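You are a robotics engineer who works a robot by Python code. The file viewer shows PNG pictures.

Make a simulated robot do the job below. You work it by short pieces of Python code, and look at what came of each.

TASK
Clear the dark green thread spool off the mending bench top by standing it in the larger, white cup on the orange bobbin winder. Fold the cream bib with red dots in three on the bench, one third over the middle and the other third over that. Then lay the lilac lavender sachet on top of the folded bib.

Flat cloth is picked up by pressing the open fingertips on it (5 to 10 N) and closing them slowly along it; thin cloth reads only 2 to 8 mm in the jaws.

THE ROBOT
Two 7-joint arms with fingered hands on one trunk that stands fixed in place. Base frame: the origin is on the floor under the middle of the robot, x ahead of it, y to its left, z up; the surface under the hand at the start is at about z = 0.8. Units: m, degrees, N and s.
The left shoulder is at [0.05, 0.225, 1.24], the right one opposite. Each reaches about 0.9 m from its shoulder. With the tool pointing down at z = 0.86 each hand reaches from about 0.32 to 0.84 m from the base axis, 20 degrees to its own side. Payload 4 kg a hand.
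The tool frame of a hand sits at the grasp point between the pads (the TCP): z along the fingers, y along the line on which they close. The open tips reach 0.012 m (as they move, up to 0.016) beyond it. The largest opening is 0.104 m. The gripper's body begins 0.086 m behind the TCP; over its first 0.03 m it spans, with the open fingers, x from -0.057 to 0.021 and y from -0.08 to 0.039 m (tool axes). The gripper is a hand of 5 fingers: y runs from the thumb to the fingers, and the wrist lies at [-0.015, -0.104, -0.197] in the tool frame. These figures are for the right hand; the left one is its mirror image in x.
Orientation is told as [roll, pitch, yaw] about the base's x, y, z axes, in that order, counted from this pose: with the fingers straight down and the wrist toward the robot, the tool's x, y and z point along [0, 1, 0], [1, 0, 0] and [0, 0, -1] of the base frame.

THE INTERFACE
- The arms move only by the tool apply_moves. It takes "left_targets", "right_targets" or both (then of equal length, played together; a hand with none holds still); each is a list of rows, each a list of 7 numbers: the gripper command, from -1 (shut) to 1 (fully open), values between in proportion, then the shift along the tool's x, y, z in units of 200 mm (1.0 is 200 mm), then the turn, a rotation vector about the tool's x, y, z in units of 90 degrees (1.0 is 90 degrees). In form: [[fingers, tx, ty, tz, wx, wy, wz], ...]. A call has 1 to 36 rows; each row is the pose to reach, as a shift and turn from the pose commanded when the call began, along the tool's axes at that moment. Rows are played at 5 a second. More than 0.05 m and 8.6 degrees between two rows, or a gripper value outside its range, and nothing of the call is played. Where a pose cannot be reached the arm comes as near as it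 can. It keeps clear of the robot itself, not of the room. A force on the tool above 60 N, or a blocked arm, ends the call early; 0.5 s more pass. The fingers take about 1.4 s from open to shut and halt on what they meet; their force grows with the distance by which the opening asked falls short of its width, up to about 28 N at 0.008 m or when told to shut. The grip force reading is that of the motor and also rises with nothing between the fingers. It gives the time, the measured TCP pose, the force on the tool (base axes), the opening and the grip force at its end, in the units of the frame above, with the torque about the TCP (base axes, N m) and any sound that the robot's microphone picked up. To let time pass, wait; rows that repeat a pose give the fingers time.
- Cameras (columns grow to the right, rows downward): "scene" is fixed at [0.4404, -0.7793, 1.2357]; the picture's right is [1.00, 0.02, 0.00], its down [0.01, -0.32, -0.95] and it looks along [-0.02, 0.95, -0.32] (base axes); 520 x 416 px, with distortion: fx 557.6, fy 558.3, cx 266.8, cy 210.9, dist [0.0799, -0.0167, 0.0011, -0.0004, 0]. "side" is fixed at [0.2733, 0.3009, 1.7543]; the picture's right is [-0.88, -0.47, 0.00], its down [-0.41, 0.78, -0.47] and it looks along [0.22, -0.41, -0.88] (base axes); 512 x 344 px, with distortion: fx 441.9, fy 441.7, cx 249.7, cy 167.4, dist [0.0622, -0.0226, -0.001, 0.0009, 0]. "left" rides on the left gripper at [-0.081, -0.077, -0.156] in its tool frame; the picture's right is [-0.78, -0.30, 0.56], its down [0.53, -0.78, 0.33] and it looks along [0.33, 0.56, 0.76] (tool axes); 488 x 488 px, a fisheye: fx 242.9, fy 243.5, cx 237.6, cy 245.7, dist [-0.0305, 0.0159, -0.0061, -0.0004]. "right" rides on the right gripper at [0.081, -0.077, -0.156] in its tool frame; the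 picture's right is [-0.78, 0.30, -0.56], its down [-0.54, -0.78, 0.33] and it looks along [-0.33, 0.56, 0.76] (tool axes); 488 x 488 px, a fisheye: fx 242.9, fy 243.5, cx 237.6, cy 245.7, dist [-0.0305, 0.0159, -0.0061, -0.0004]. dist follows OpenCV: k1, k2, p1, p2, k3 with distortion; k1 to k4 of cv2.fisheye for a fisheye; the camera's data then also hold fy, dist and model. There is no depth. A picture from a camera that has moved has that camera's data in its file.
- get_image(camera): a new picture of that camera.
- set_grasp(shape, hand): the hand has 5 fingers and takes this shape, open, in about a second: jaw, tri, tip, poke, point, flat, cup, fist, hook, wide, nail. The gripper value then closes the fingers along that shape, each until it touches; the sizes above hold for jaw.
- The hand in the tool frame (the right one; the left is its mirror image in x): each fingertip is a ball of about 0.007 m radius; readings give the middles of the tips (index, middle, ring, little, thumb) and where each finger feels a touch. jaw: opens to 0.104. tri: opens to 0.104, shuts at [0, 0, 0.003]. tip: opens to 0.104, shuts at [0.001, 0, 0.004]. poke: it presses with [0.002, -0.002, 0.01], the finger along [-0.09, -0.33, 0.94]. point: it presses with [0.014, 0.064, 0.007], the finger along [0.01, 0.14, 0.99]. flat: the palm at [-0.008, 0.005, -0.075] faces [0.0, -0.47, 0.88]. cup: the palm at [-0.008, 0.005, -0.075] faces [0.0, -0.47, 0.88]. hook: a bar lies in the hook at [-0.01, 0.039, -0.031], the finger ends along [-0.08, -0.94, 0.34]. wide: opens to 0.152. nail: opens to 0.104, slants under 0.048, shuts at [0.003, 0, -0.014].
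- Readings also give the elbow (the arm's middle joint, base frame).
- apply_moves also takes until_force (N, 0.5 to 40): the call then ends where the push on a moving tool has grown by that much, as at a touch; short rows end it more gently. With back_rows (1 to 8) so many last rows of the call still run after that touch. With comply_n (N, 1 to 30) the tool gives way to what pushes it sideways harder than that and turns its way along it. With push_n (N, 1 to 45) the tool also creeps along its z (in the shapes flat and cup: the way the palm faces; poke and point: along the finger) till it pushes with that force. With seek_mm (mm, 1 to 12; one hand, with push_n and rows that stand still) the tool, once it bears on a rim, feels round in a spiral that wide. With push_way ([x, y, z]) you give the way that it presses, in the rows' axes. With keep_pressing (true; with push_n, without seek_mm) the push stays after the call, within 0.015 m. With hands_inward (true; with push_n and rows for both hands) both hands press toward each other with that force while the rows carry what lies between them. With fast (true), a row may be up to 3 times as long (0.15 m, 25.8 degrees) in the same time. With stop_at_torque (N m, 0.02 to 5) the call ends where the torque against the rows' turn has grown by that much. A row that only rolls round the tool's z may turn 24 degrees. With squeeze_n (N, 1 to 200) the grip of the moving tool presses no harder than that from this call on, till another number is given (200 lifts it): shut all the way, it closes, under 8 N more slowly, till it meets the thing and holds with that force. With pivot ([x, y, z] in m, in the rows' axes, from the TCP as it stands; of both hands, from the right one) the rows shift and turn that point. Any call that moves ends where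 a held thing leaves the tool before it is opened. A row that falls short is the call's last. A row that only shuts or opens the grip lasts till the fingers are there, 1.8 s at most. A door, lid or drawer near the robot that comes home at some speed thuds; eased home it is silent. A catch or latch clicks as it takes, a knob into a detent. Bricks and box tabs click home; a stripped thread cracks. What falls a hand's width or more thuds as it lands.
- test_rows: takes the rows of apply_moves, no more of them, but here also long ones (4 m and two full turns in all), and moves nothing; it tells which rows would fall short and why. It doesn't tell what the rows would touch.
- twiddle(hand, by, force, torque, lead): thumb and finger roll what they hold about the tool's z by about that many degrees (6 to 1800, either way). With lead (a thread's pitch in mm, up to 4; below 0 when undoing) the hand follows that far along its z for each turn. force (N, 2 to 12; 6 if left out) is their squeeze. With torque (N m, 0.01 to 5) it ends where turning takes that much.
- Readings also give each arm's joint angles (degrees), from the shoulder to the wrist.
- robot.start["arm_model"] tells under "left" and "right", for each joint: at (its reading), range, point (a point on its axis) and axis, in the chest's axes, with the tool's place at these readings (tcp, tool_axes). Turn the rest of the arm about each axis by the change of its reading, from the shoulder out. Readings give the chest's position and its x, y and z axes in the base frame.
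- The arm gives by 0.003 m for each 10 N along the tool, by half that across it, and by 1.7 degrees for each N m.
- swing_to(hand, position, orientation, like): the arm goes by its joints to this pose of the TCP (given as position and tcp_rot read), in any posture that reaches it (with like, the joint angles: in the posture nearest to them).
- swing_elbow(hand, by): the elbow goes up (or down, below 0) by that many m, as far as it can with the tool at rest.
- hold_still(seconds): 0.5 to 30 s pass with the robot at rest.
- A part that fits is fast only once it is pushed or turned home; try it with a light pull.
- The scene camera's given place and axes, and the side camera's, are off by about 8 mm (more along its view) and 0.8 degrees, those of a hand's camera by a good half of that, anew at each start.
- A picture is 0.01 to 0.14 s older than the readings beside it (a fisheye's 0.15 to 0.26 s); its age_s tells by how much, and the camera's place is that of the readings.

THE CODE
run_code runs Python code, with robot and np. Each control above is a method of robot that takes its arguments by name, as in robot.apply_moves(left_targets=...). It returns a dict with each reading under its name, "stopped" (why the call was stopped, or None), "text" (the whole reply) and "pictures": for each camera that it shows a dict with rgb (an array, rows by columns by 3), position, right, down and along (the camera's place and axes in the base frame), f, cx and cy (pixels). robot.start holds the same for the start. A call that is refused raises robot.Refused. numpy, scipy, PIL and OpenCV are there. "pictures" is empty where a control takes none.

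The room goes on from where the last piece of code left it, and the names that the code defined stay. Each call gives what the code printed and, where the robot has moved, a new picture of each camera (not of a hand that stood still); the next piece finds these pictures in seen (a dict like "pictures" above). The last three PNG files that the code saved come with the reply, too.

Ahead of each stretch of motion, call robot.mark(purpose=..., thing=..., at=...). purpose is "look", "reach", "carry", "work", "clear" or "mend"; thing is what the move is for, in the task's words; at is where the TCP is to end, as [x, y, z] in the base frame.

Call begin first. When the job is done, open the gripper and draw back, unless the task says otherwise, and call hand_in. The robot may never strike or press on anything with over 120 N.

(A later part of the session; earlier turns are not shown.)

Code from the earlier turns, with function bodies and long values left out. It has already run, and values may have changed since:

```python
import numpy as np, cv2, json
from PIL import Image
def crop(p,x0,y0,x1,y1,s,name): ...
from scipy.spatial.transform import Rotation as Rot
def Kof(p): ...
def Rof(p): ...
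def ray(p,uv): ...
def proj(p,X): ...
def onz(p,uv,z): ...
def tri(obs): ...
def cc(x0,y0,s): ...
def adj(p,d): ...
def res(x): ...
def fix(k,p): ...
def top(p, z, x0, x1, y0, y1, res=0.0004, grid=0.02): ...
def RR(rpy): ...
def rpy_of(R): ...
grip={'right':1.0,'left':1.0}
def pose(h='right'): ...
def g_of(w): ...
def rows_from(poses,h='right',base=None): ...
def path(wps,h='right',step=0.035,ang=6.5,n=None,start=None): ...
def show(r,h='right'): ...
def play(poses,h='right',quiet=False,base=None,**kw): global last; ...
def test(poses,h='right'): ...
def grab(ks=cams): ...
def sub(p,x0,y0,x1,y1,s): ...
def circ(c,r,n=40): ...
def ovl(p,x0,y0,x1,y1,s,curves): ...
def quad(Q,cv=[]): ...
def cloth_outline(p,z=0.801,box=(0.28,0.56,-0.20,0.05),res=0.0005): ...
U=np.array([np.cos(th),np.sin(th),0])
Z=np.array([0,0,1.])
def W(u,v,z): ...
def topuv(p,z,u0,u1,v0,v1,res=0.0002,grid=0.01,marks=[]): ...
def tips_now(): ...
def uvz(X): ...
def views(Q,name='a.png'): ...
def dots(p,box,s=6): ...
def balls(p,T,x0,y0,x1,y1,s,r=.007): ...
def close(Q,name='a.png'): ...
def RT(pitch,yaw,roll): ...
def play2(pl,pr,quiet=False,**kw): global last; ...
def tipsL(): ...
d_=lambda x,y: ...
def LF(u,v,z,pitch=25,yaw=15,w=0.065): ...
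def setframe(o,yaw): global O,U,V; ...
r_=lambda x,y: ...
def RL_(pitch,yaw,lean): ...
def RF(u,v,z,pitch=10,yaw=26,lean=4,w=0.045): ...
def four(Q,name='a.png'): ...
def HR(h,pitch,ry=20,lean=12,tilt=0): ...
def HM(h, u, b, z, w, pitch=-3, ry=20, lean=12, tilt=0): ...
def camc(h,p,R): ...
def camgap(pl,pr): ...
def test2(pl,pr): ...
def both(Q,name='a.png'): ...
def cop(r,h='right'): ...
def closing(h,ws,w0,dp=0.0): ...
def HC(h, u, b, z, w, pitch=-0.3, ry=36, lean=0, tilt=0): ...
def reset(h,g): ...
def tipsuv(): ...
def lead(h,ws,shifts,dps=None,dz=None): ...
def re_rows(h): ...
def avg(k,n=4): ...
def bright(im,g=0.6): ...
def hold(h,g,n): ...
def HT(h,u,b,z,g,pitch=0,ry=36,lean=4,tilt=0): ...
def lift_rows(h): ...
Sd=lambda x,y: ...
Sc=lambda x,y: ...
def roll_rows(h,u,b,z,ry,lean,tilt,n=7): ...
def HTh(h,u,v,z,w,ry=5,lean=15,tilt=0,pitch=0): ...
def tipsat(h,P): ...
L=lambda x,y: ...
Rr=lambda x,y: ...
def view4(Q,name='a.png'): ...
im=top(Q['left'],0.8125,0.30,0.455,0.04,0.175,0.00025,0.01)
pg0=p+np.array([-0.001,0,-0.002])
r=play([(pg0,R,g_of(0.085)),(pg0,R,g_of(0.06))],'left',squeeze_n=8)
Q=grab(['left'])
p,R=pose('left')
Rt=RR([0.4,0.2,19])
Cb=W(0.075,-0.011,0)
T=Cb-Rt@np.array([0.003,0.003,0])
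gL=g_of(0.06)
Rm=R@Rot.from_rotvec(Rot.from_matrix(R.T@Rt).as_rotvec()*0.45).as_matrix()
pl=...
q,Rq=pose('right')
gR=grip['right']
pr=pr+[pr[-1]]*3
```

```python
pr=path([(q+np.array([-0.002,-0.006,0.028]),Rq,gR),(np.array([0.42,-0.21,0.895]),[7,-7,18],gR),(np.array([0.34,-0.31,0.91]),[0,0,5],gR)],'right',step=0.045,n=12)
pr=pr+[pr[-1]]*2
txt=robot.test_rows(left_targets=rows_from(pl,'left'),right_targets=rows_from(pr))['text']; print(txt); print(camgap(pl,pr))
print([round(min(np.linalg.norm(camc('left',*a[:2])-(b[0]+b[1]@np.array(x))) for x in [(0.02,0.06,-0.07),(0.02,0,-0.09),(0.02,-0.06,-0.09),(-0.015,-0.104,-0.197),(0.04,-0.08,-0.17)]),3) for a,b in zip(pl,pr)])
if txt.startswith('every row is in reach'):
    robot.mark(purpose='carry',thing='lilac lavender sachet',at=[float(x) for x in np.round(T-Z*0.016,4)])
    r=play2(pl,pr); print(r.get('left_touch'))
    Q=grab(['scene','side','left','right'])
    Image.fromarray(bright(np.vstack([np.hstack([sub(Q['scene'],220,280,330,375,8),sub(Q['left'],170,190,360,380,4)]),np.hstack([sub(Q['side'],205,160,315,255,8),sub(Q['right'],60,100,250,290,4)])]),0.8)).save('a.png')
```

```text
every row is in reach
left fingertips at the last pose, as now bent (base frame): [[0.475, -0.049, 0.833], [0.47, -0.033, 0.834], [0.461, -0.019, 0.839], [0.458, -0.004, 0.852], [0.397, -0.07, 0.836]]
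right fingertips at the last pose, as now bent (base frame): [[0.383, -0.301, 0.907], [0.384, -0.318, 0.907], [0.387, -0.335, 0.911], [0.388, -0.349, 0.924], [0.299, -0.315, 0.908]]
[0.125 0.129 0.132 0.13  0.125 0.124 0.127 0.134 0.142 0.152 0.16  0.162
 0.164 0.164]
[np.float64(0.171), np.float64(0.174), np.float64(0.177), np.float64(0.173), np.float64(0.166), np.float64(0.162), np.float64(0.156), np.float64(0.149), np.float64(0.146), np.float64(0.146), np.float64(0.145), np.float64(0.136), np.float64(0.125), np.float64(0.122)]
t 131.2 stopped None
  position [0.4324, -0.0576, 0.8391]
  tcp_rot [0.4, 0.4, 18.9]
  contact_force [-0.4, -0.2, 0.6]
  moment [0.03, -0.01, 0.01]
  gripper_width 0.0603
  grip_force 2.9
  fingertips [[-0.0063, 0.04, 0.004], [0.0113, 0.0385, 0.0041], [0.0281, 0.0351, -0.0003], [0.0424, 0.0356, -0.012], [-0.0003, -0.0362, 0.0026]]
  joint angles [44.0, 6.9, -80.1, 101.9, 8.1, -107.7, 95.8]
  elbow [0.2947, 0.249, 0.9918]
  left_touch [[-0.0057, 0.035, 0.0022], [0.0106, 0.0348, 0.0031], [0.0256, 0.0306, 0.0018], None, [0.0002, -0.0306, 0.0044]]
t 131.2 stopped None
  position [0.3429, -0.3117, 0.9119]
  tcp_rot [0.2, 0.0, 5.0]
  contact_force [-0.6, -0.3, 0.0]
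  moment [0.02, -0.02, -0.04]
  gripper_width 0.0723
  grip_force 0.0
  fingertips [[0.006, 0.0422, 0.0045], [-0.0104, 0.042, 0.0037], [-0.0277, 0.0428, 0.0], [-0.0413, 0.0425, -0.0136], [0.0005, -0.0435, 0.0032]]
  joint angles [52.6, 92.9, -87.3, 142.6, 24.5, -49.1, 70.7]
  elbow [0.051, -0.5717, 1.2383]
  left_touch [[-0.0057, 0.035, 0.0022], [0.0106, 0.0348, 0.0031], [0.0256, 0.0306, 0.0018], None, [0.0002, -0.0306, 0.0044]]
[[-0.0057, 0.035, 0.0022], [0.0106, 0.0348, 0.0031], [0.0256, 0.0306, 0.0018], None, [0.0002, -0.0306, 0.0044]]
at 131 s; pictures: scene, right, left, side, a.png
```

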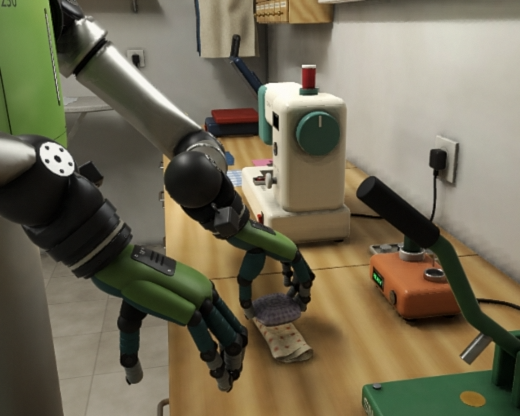

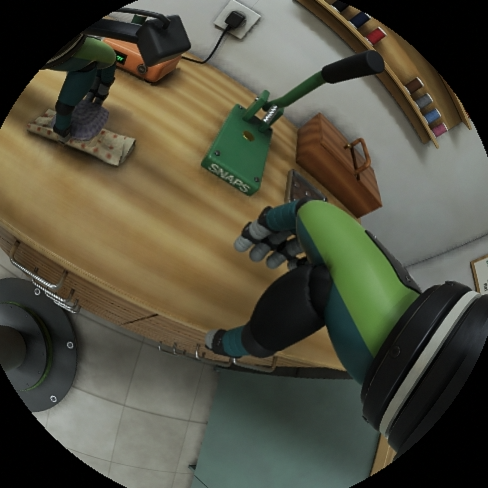

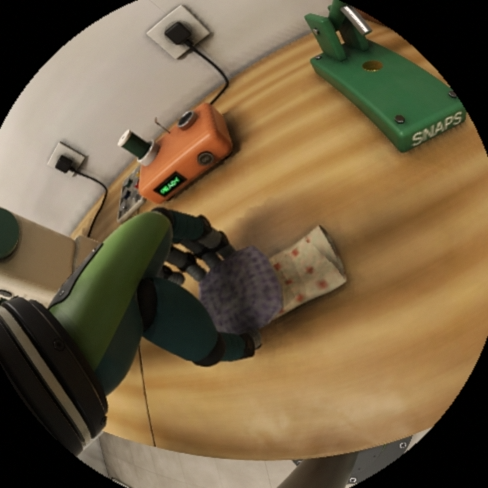

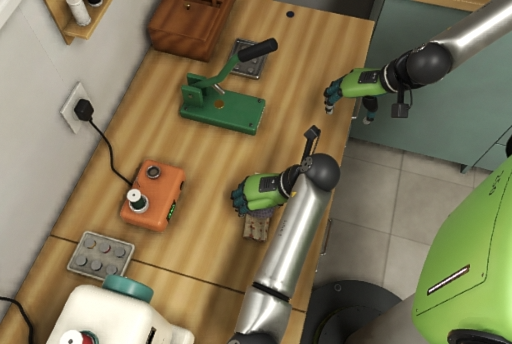

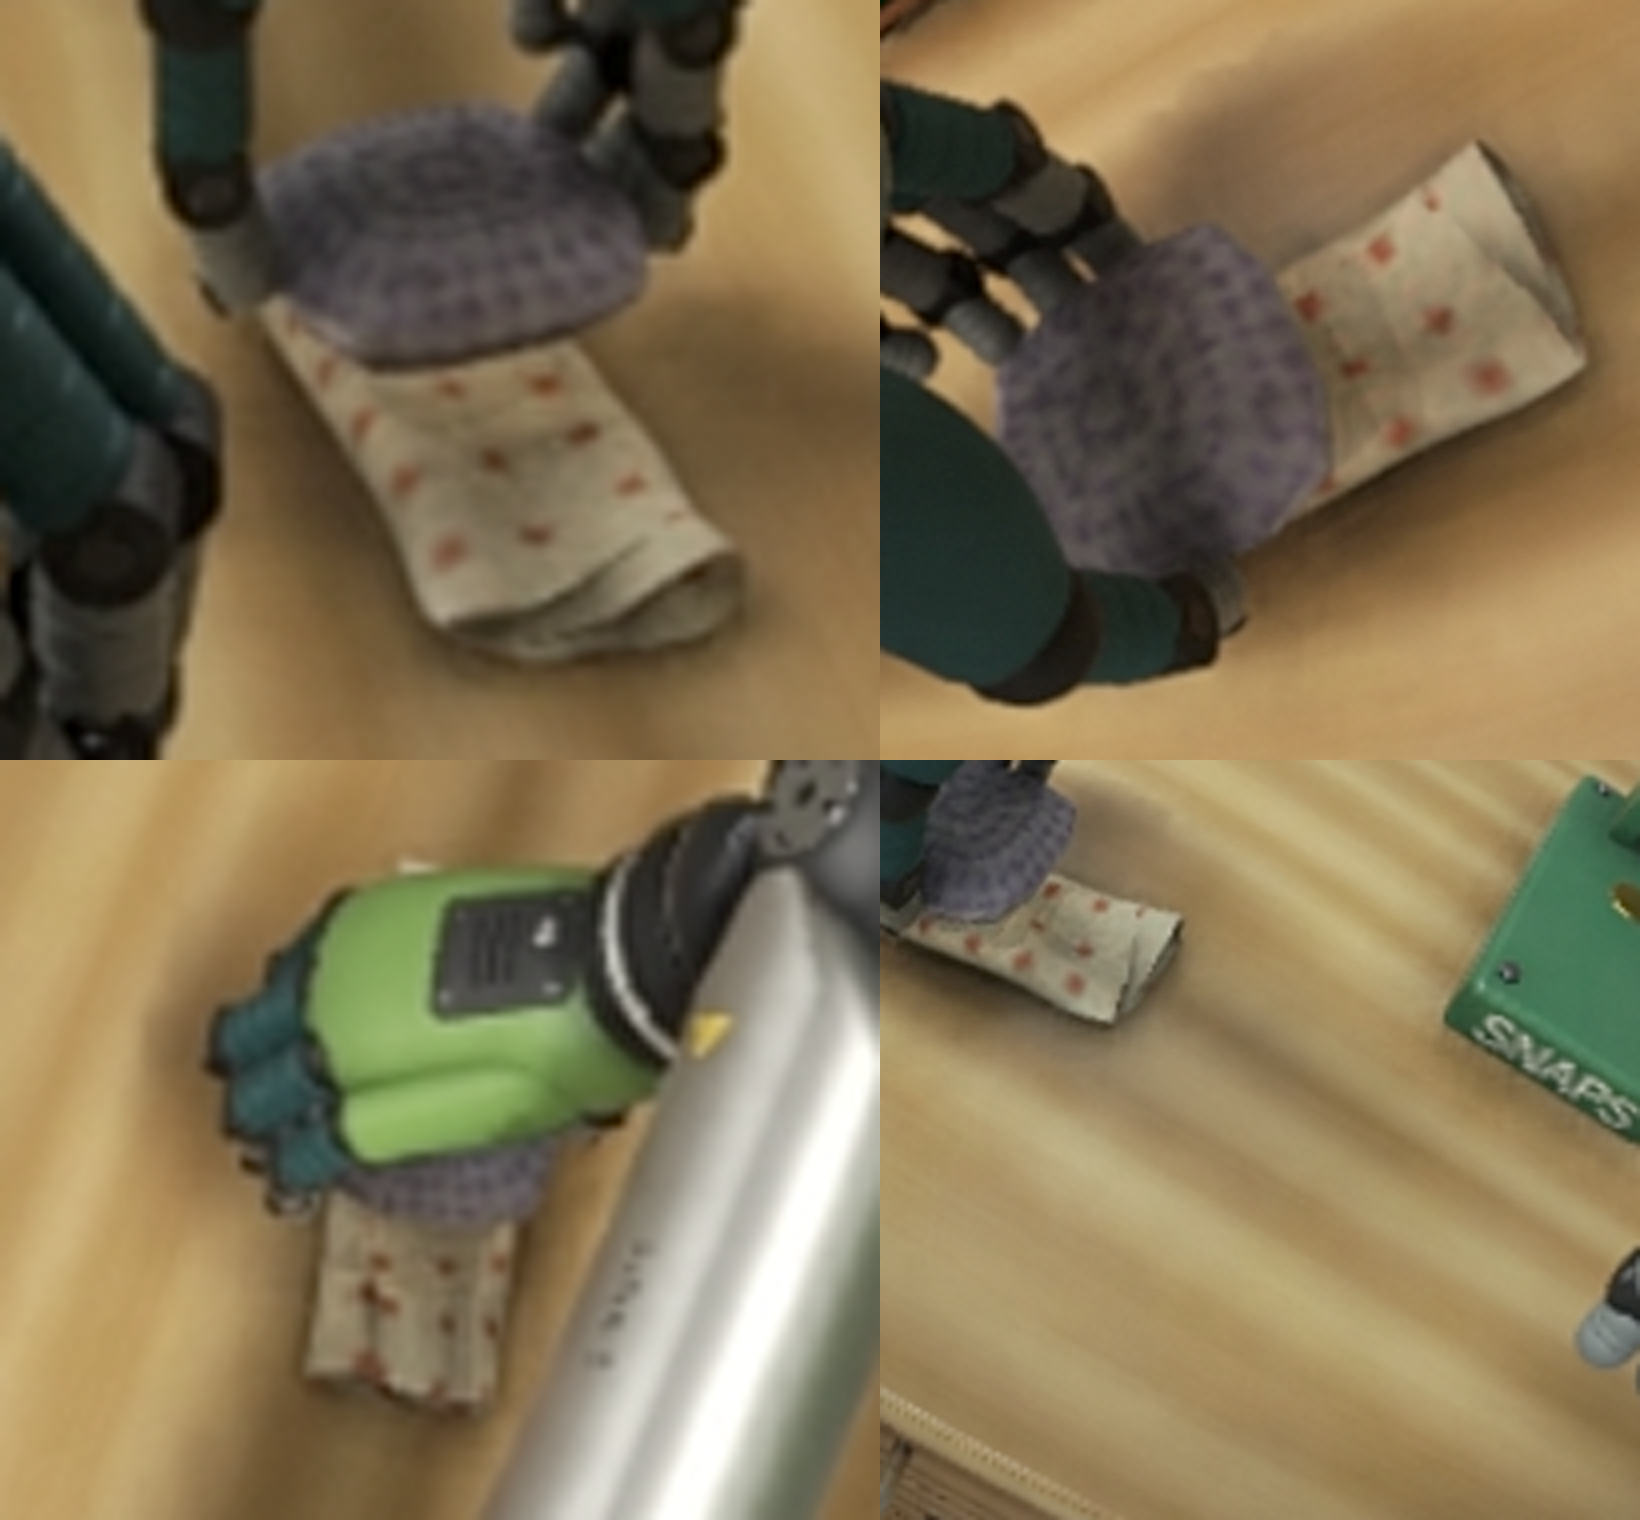

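```python
p,R=pose('left'); pz=p+U*0.0007
rows=[(np.r_[pz[:2],z],R,gL) for z in (0.834,0.828,0.824,0.8225)]
robot.mark(purpose='carry',thing='lilac lavender sachet',at=[float(x) for x in np.round(rows[-1][0],4)])
r=play(rows,'left'); print(r.get('left_touch'))
Q=grab(['scene','side','left','right'])
Image.fromarray(bright(np.hstack([sub(Q['scene'],220,280,330,375,8),sub(Q['right'],10,80,150,190,7)[:760]]),0.8)).save('a.png')
```

```text
t 132.4 stopped None
  position [0.4338, -0.0585, 0.8217]
  tcp_rot [0.4, 0.4, 18.9]
  contact_force [0.2, 1.2, -0.3]
  moment [-0.03, -0.03, 0.0]
  gripper_width 0.0607
  grip_force 2.2
  fingertips [[-0.0063, 0.04, 0.004], [0.0113, 0.0385, 0.0041], [0.0281, 0.0351, -0.0003], [0.0424, 0.0356, -0.012], [-0.0003, -0.0362, 0.0026]]
  joint angles [43.0, 7.0, -80.7, 99.8, 7.1, -105.3, 96.1]
  elbow [0.2924, 0.2489, 0.9871]
  left_touch [[-0.0054, 0.0353, 0.0008], [0.0101, 0.0352, 0.0035], None, None, [-0.0003, -0.0308, 0.0041]]
[[-0.0054, 0.0353, 0.0008], [0.0101, 0.0352, 0.0035], None, None, [-0.0003, -0.0308, 0.0041]]
at 132 s; pictures: scene, left, side, a.png
```

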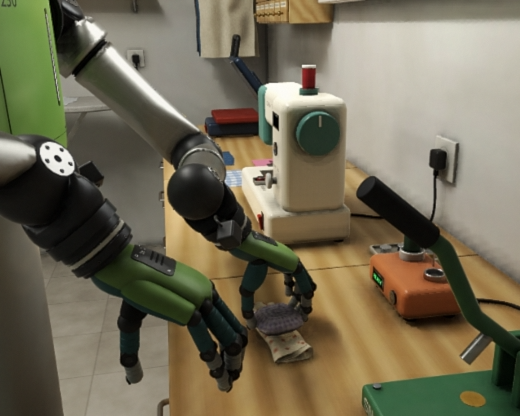

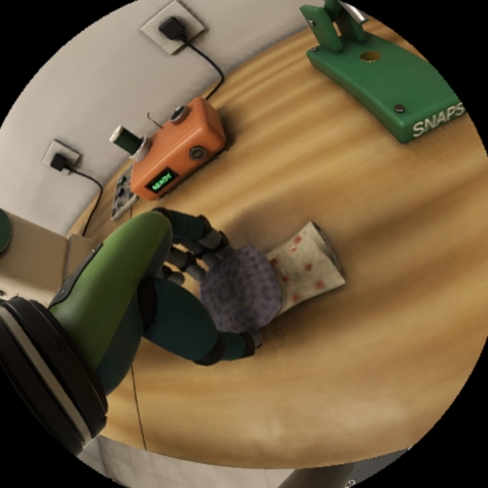

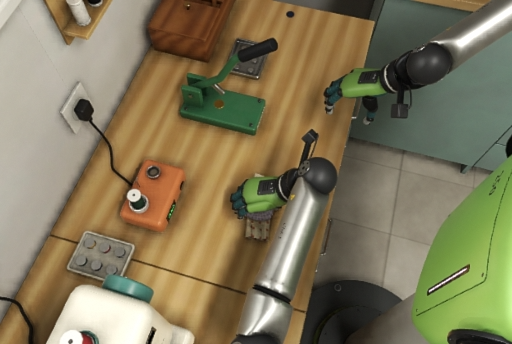

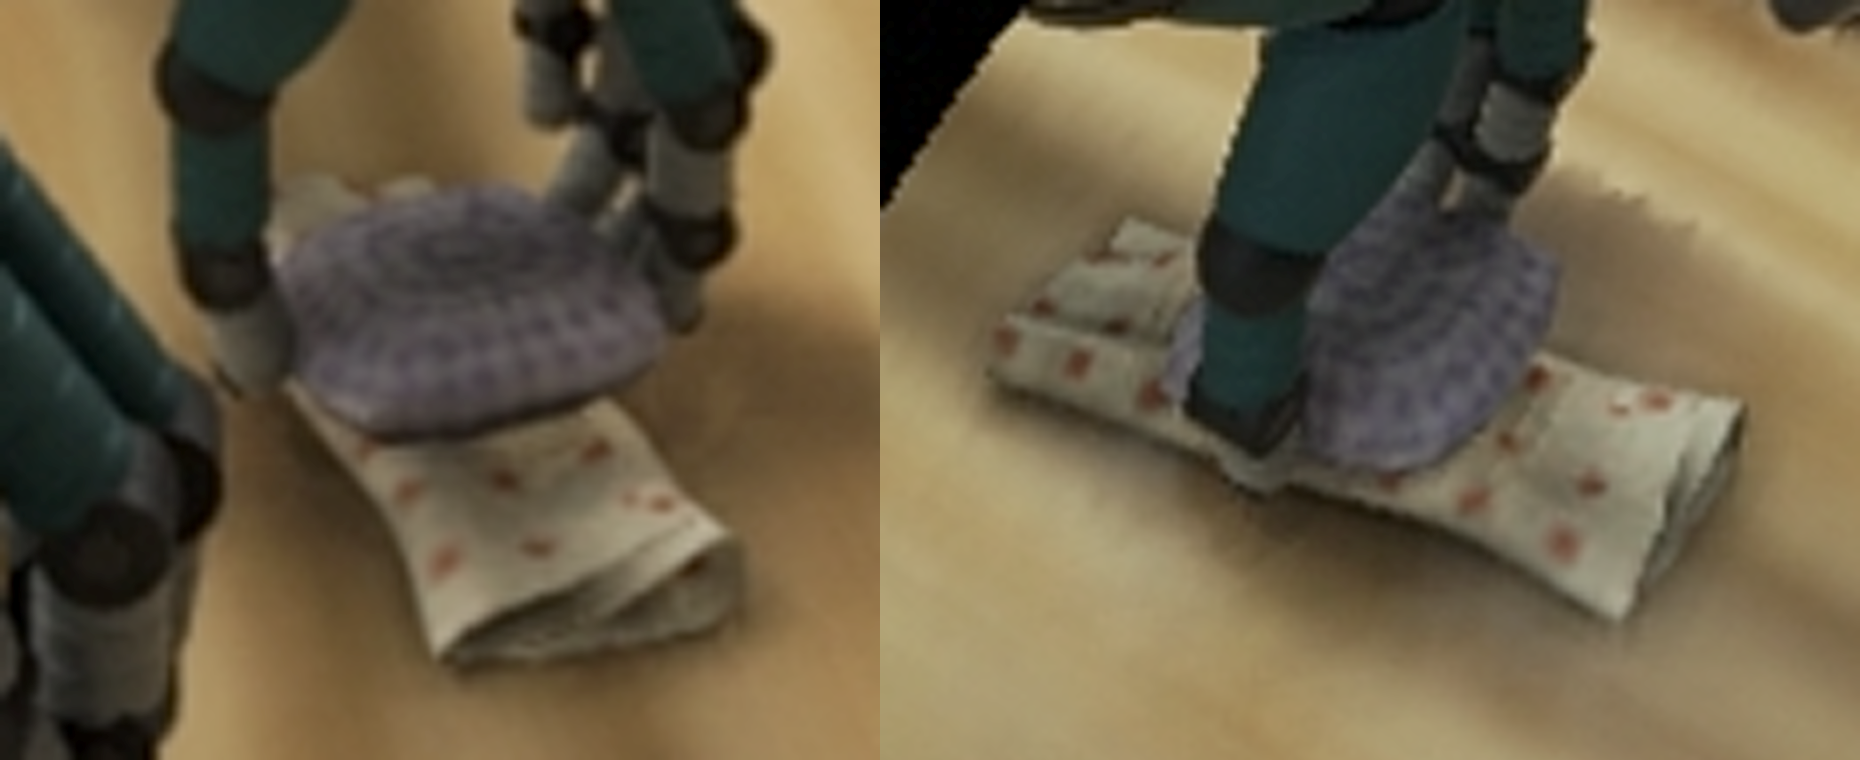

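```python
p,R=pose('left')
op=[(p,R,g_of(0.078)),(p,R,g_of(0.094)),(p+Z*0.001,R,1.0)]
E=np.array([0.355,0.11,0.935])
up=path([(p+Z*0.045,R,1.0),(np.array([0.405,0.0,0.91]),[0,0,12],1.0),(E,[0,0,0],1.0)],'left',step=0.035,start=op[-1])
rows=op+up
txt=robot.test_rows(left_targets=rows_from(rows,'left'))['text']; print(txt); print([x[0].round(3).tolist() for x in up])
if txt.startswith('every row is in reach'):
    robot.mark(purpose='clear',thing='lilac lavender sachet',at=[float(x) for x in E])
    r=play(rows,'left')
    Q=grab(['scene','side','left','right'])
    Image.fromarray(bright(np.vstack([np.hstack([sub(Q['scene'],220,280,330,375,8),sub(Q['right'],10,60,162,212,5)]),np.hstack([sub(Q['side'],205,160,315,255,8),sub(Q['left'],270,110,460,300,4)])]),0.8)).save('a.png')
    Image.fromarray(topuv(Q['side'],0.811,0.01,0.14,-0.11,0.09,0.0002)).save('c.png')
    Image.fromarray(np.hstack([sub(Q['scene'],360,215,460,325,7),sub(Q['side'],105,150,195,240,8)[:720].repeat(1,0)[np.clip(np.arange(770),0,719)]])).save('b.png')
```

```text
every row is in reach
left fingertips at the last pose, as now bent (base frame): [[0.394, 0.105, 0.931], [0.393, 0.122, 0.931], [0.39, 0.139, 0.935], [0.39, 0.154, 0.947], [0.318, 0.111, 0.932]]
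[[0.434, -0.058, 0.832], [0.434, -0.058, 0.855], [0.432, -0.056, 0.876], [0.423, -0.037, 0.892], [0.41, -0.011, 0.905], [0.4, 0.011, 0.914], [0.389, 0.034, 0.922], [0.378, 0.057, 0.928], [0.368, 0.081, 0.933], [0.359, 0.102, 0.935], [0.355, 0.11, 0.935]]
t 136.9 stopped None
  position [0.3573, 0.1109, 0.934]
  tcp_rot [-0.1, -0.1, 0.4]
  contact_force [0.4, 0.6, 0.6]
  moment [0.0, 0.03, -0.01]
  gripper_width 0.099
  grip_force 0.2
  fingertips [[-0.0064, 0.0581, 0.003], [0.0111, 0.0591, 0.004], [0.0285, 0.0605, 0.0007], [0.0431, 0.0571, -0.0189], [-0.0007, -0.0602, 0.0013]]
  joint angles [45.3, 42.4, -73.7, 143.8, 19.5, -103.8, 82.5]
  elbow [0.2473, 0.4472, 1.0528]
at 137 s; pictures: scene, left, side, a.png, c.png, b.png
```

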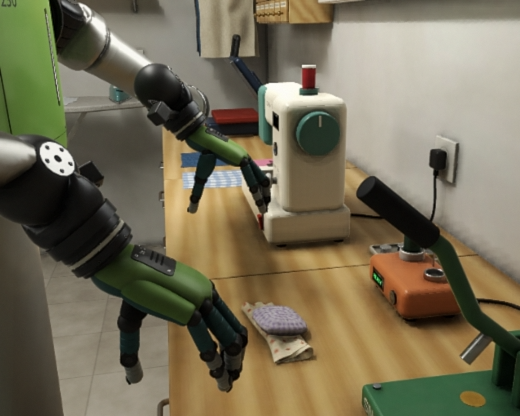

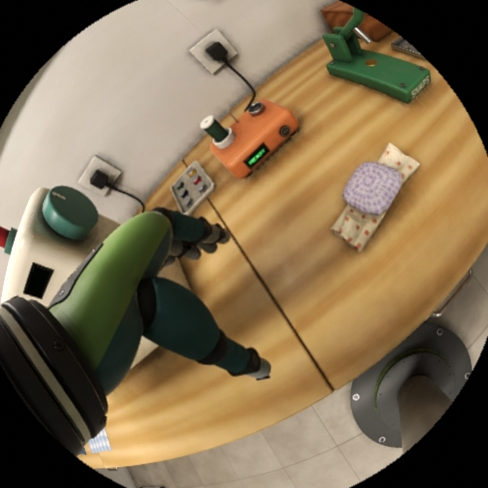

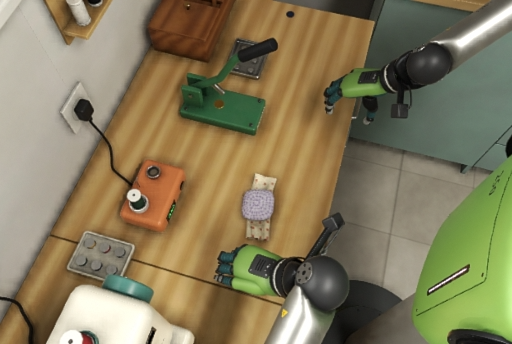

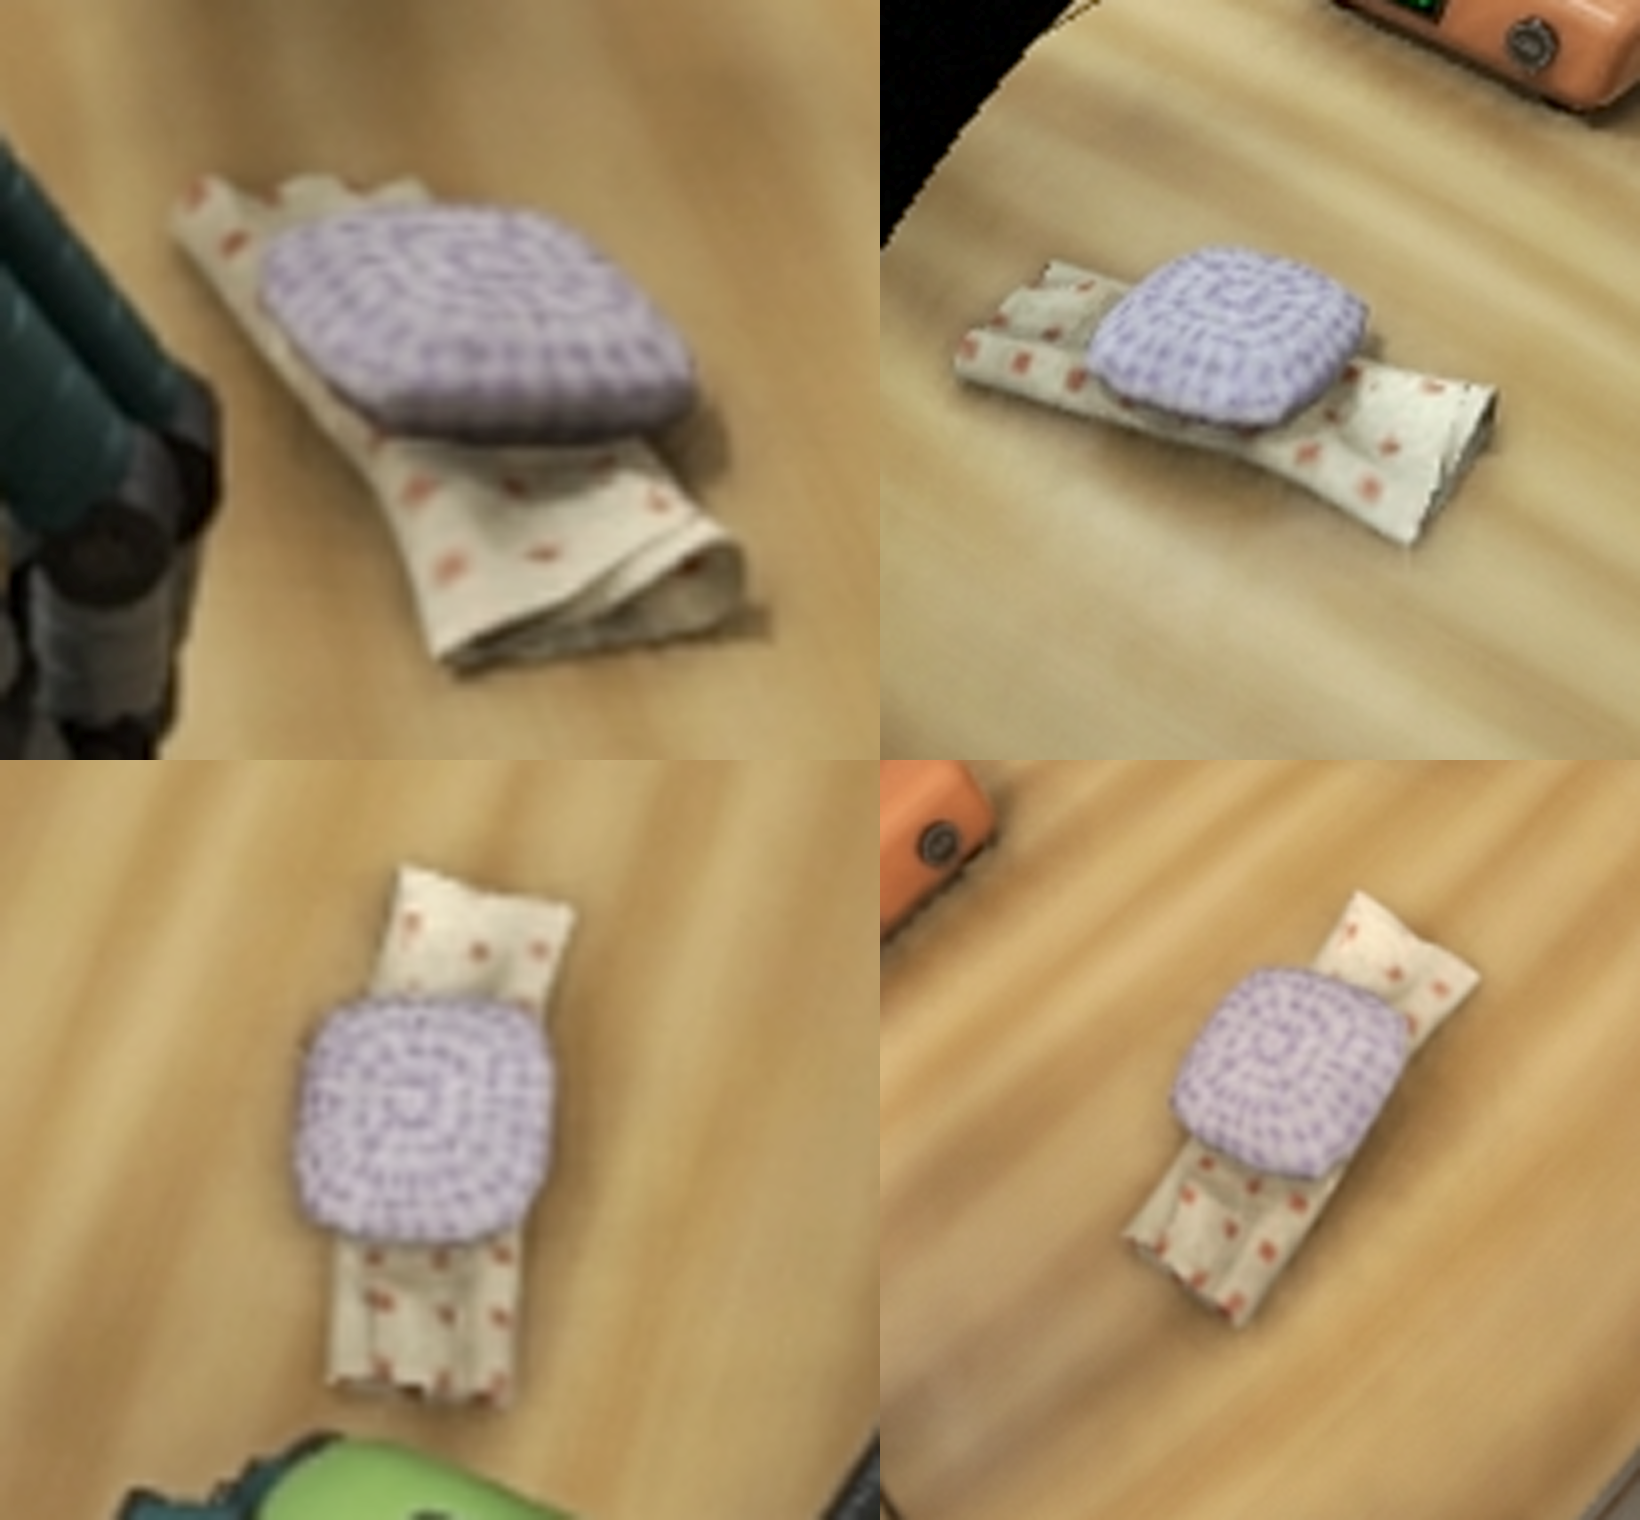

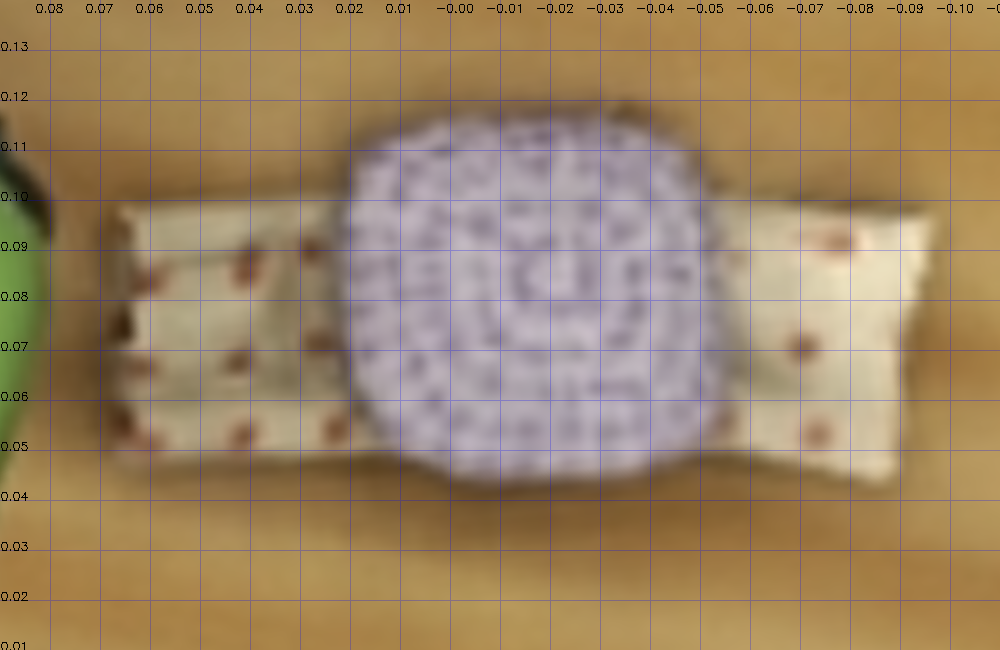

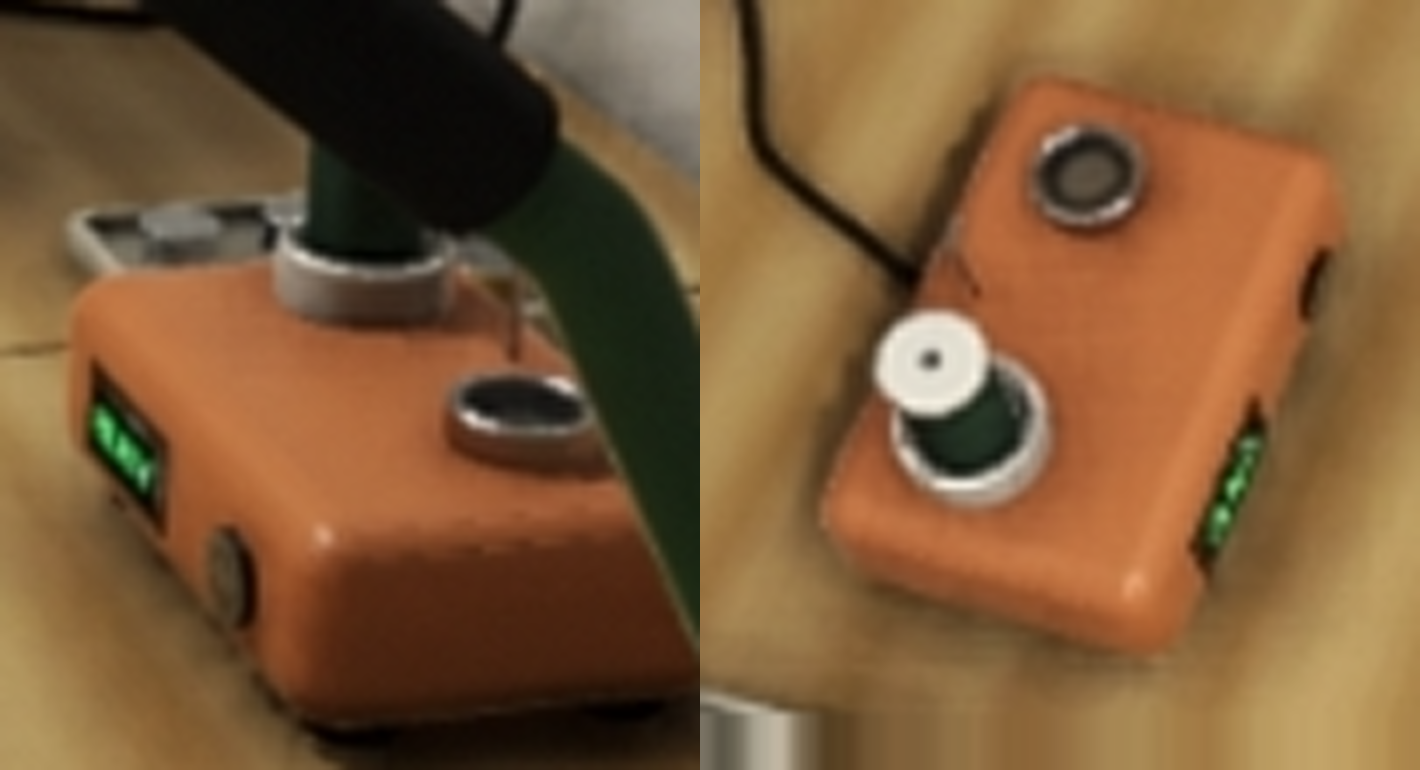

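```python
A=avg('scene',3); robot.hold_still(seconds=3); B=avg('scene',3); Sd2=avg('side',3)
a=cv2.cvtColor(A['rgb'],cv2.COLOR_RGB2GRAY).astype(np.float32)[295:370,235:320]; b=cv2.cvtColor(B['rgb'],cv2.COLOR_RGB2GRAY).astype(np.float32)[295:370,235:320]
print('shift px',cv2.phaseCorrelate(a.copy(),b.copy())[0],'max diff',np.abs(cv2.GaussianBlur(a-b,(0,0),1)).max())
s0=robot.start['pictures']
Image.fromarray(np.vstack([np.hstack([cv2.resize(s0['scene']['rgb'],(832,666)),cv2.resize(B['rgb'],(832,666))]),np.hstack([cv2.resize(s0['side']['rgb'],(832,559)),cv2.resize(Sd2['rgb'],(832,559))])])).save('a.png')
Image.fromarray(bright(np.hstack([sub(A,235,290,325,370,9),sub(B,235,290,325,370,9)]),0.8)).save('b.png')
```

```text
shift px (6.565900508093137e-05, 0.509002965174929) max diff 3.7934568
at 140 s; pictures: scene, side, a.png, b.png
```

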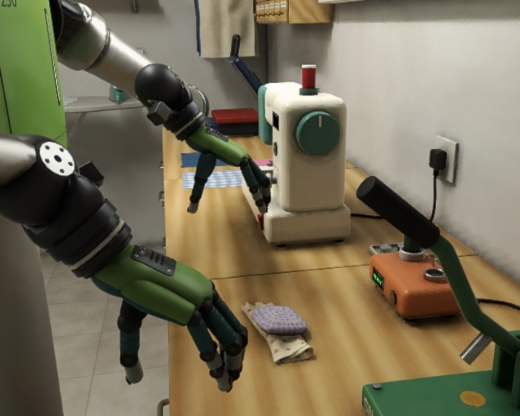

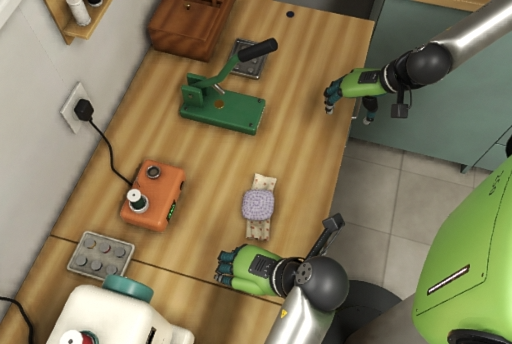

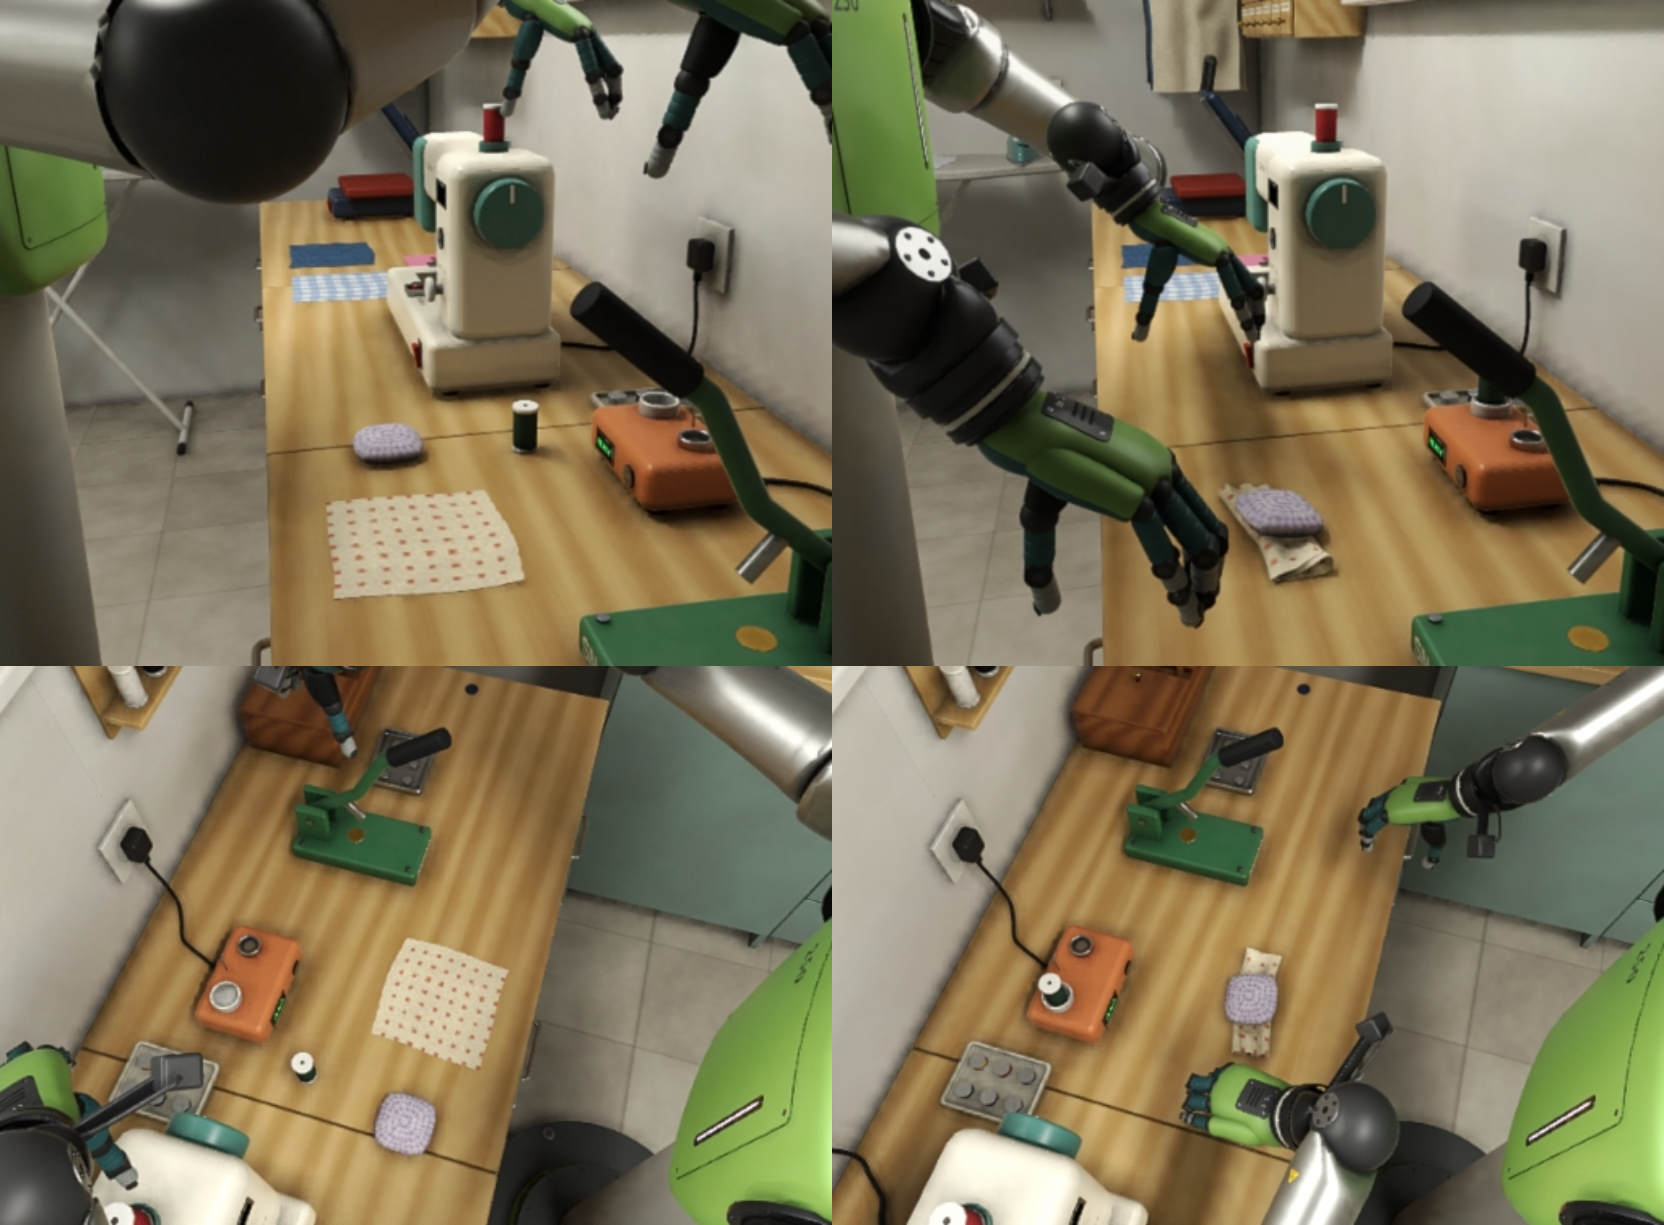

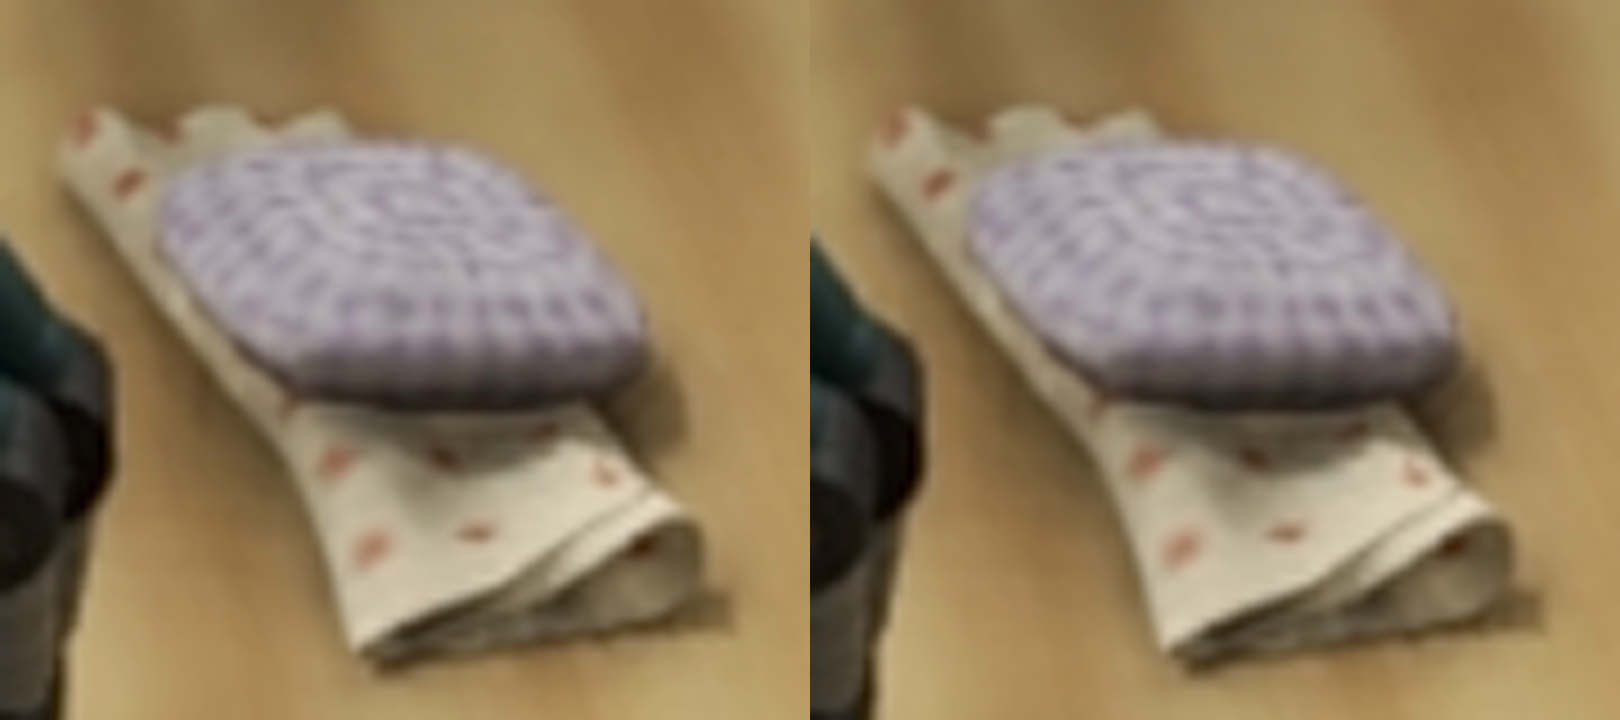

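Request:
hand_in()

```text
Handed in.
```

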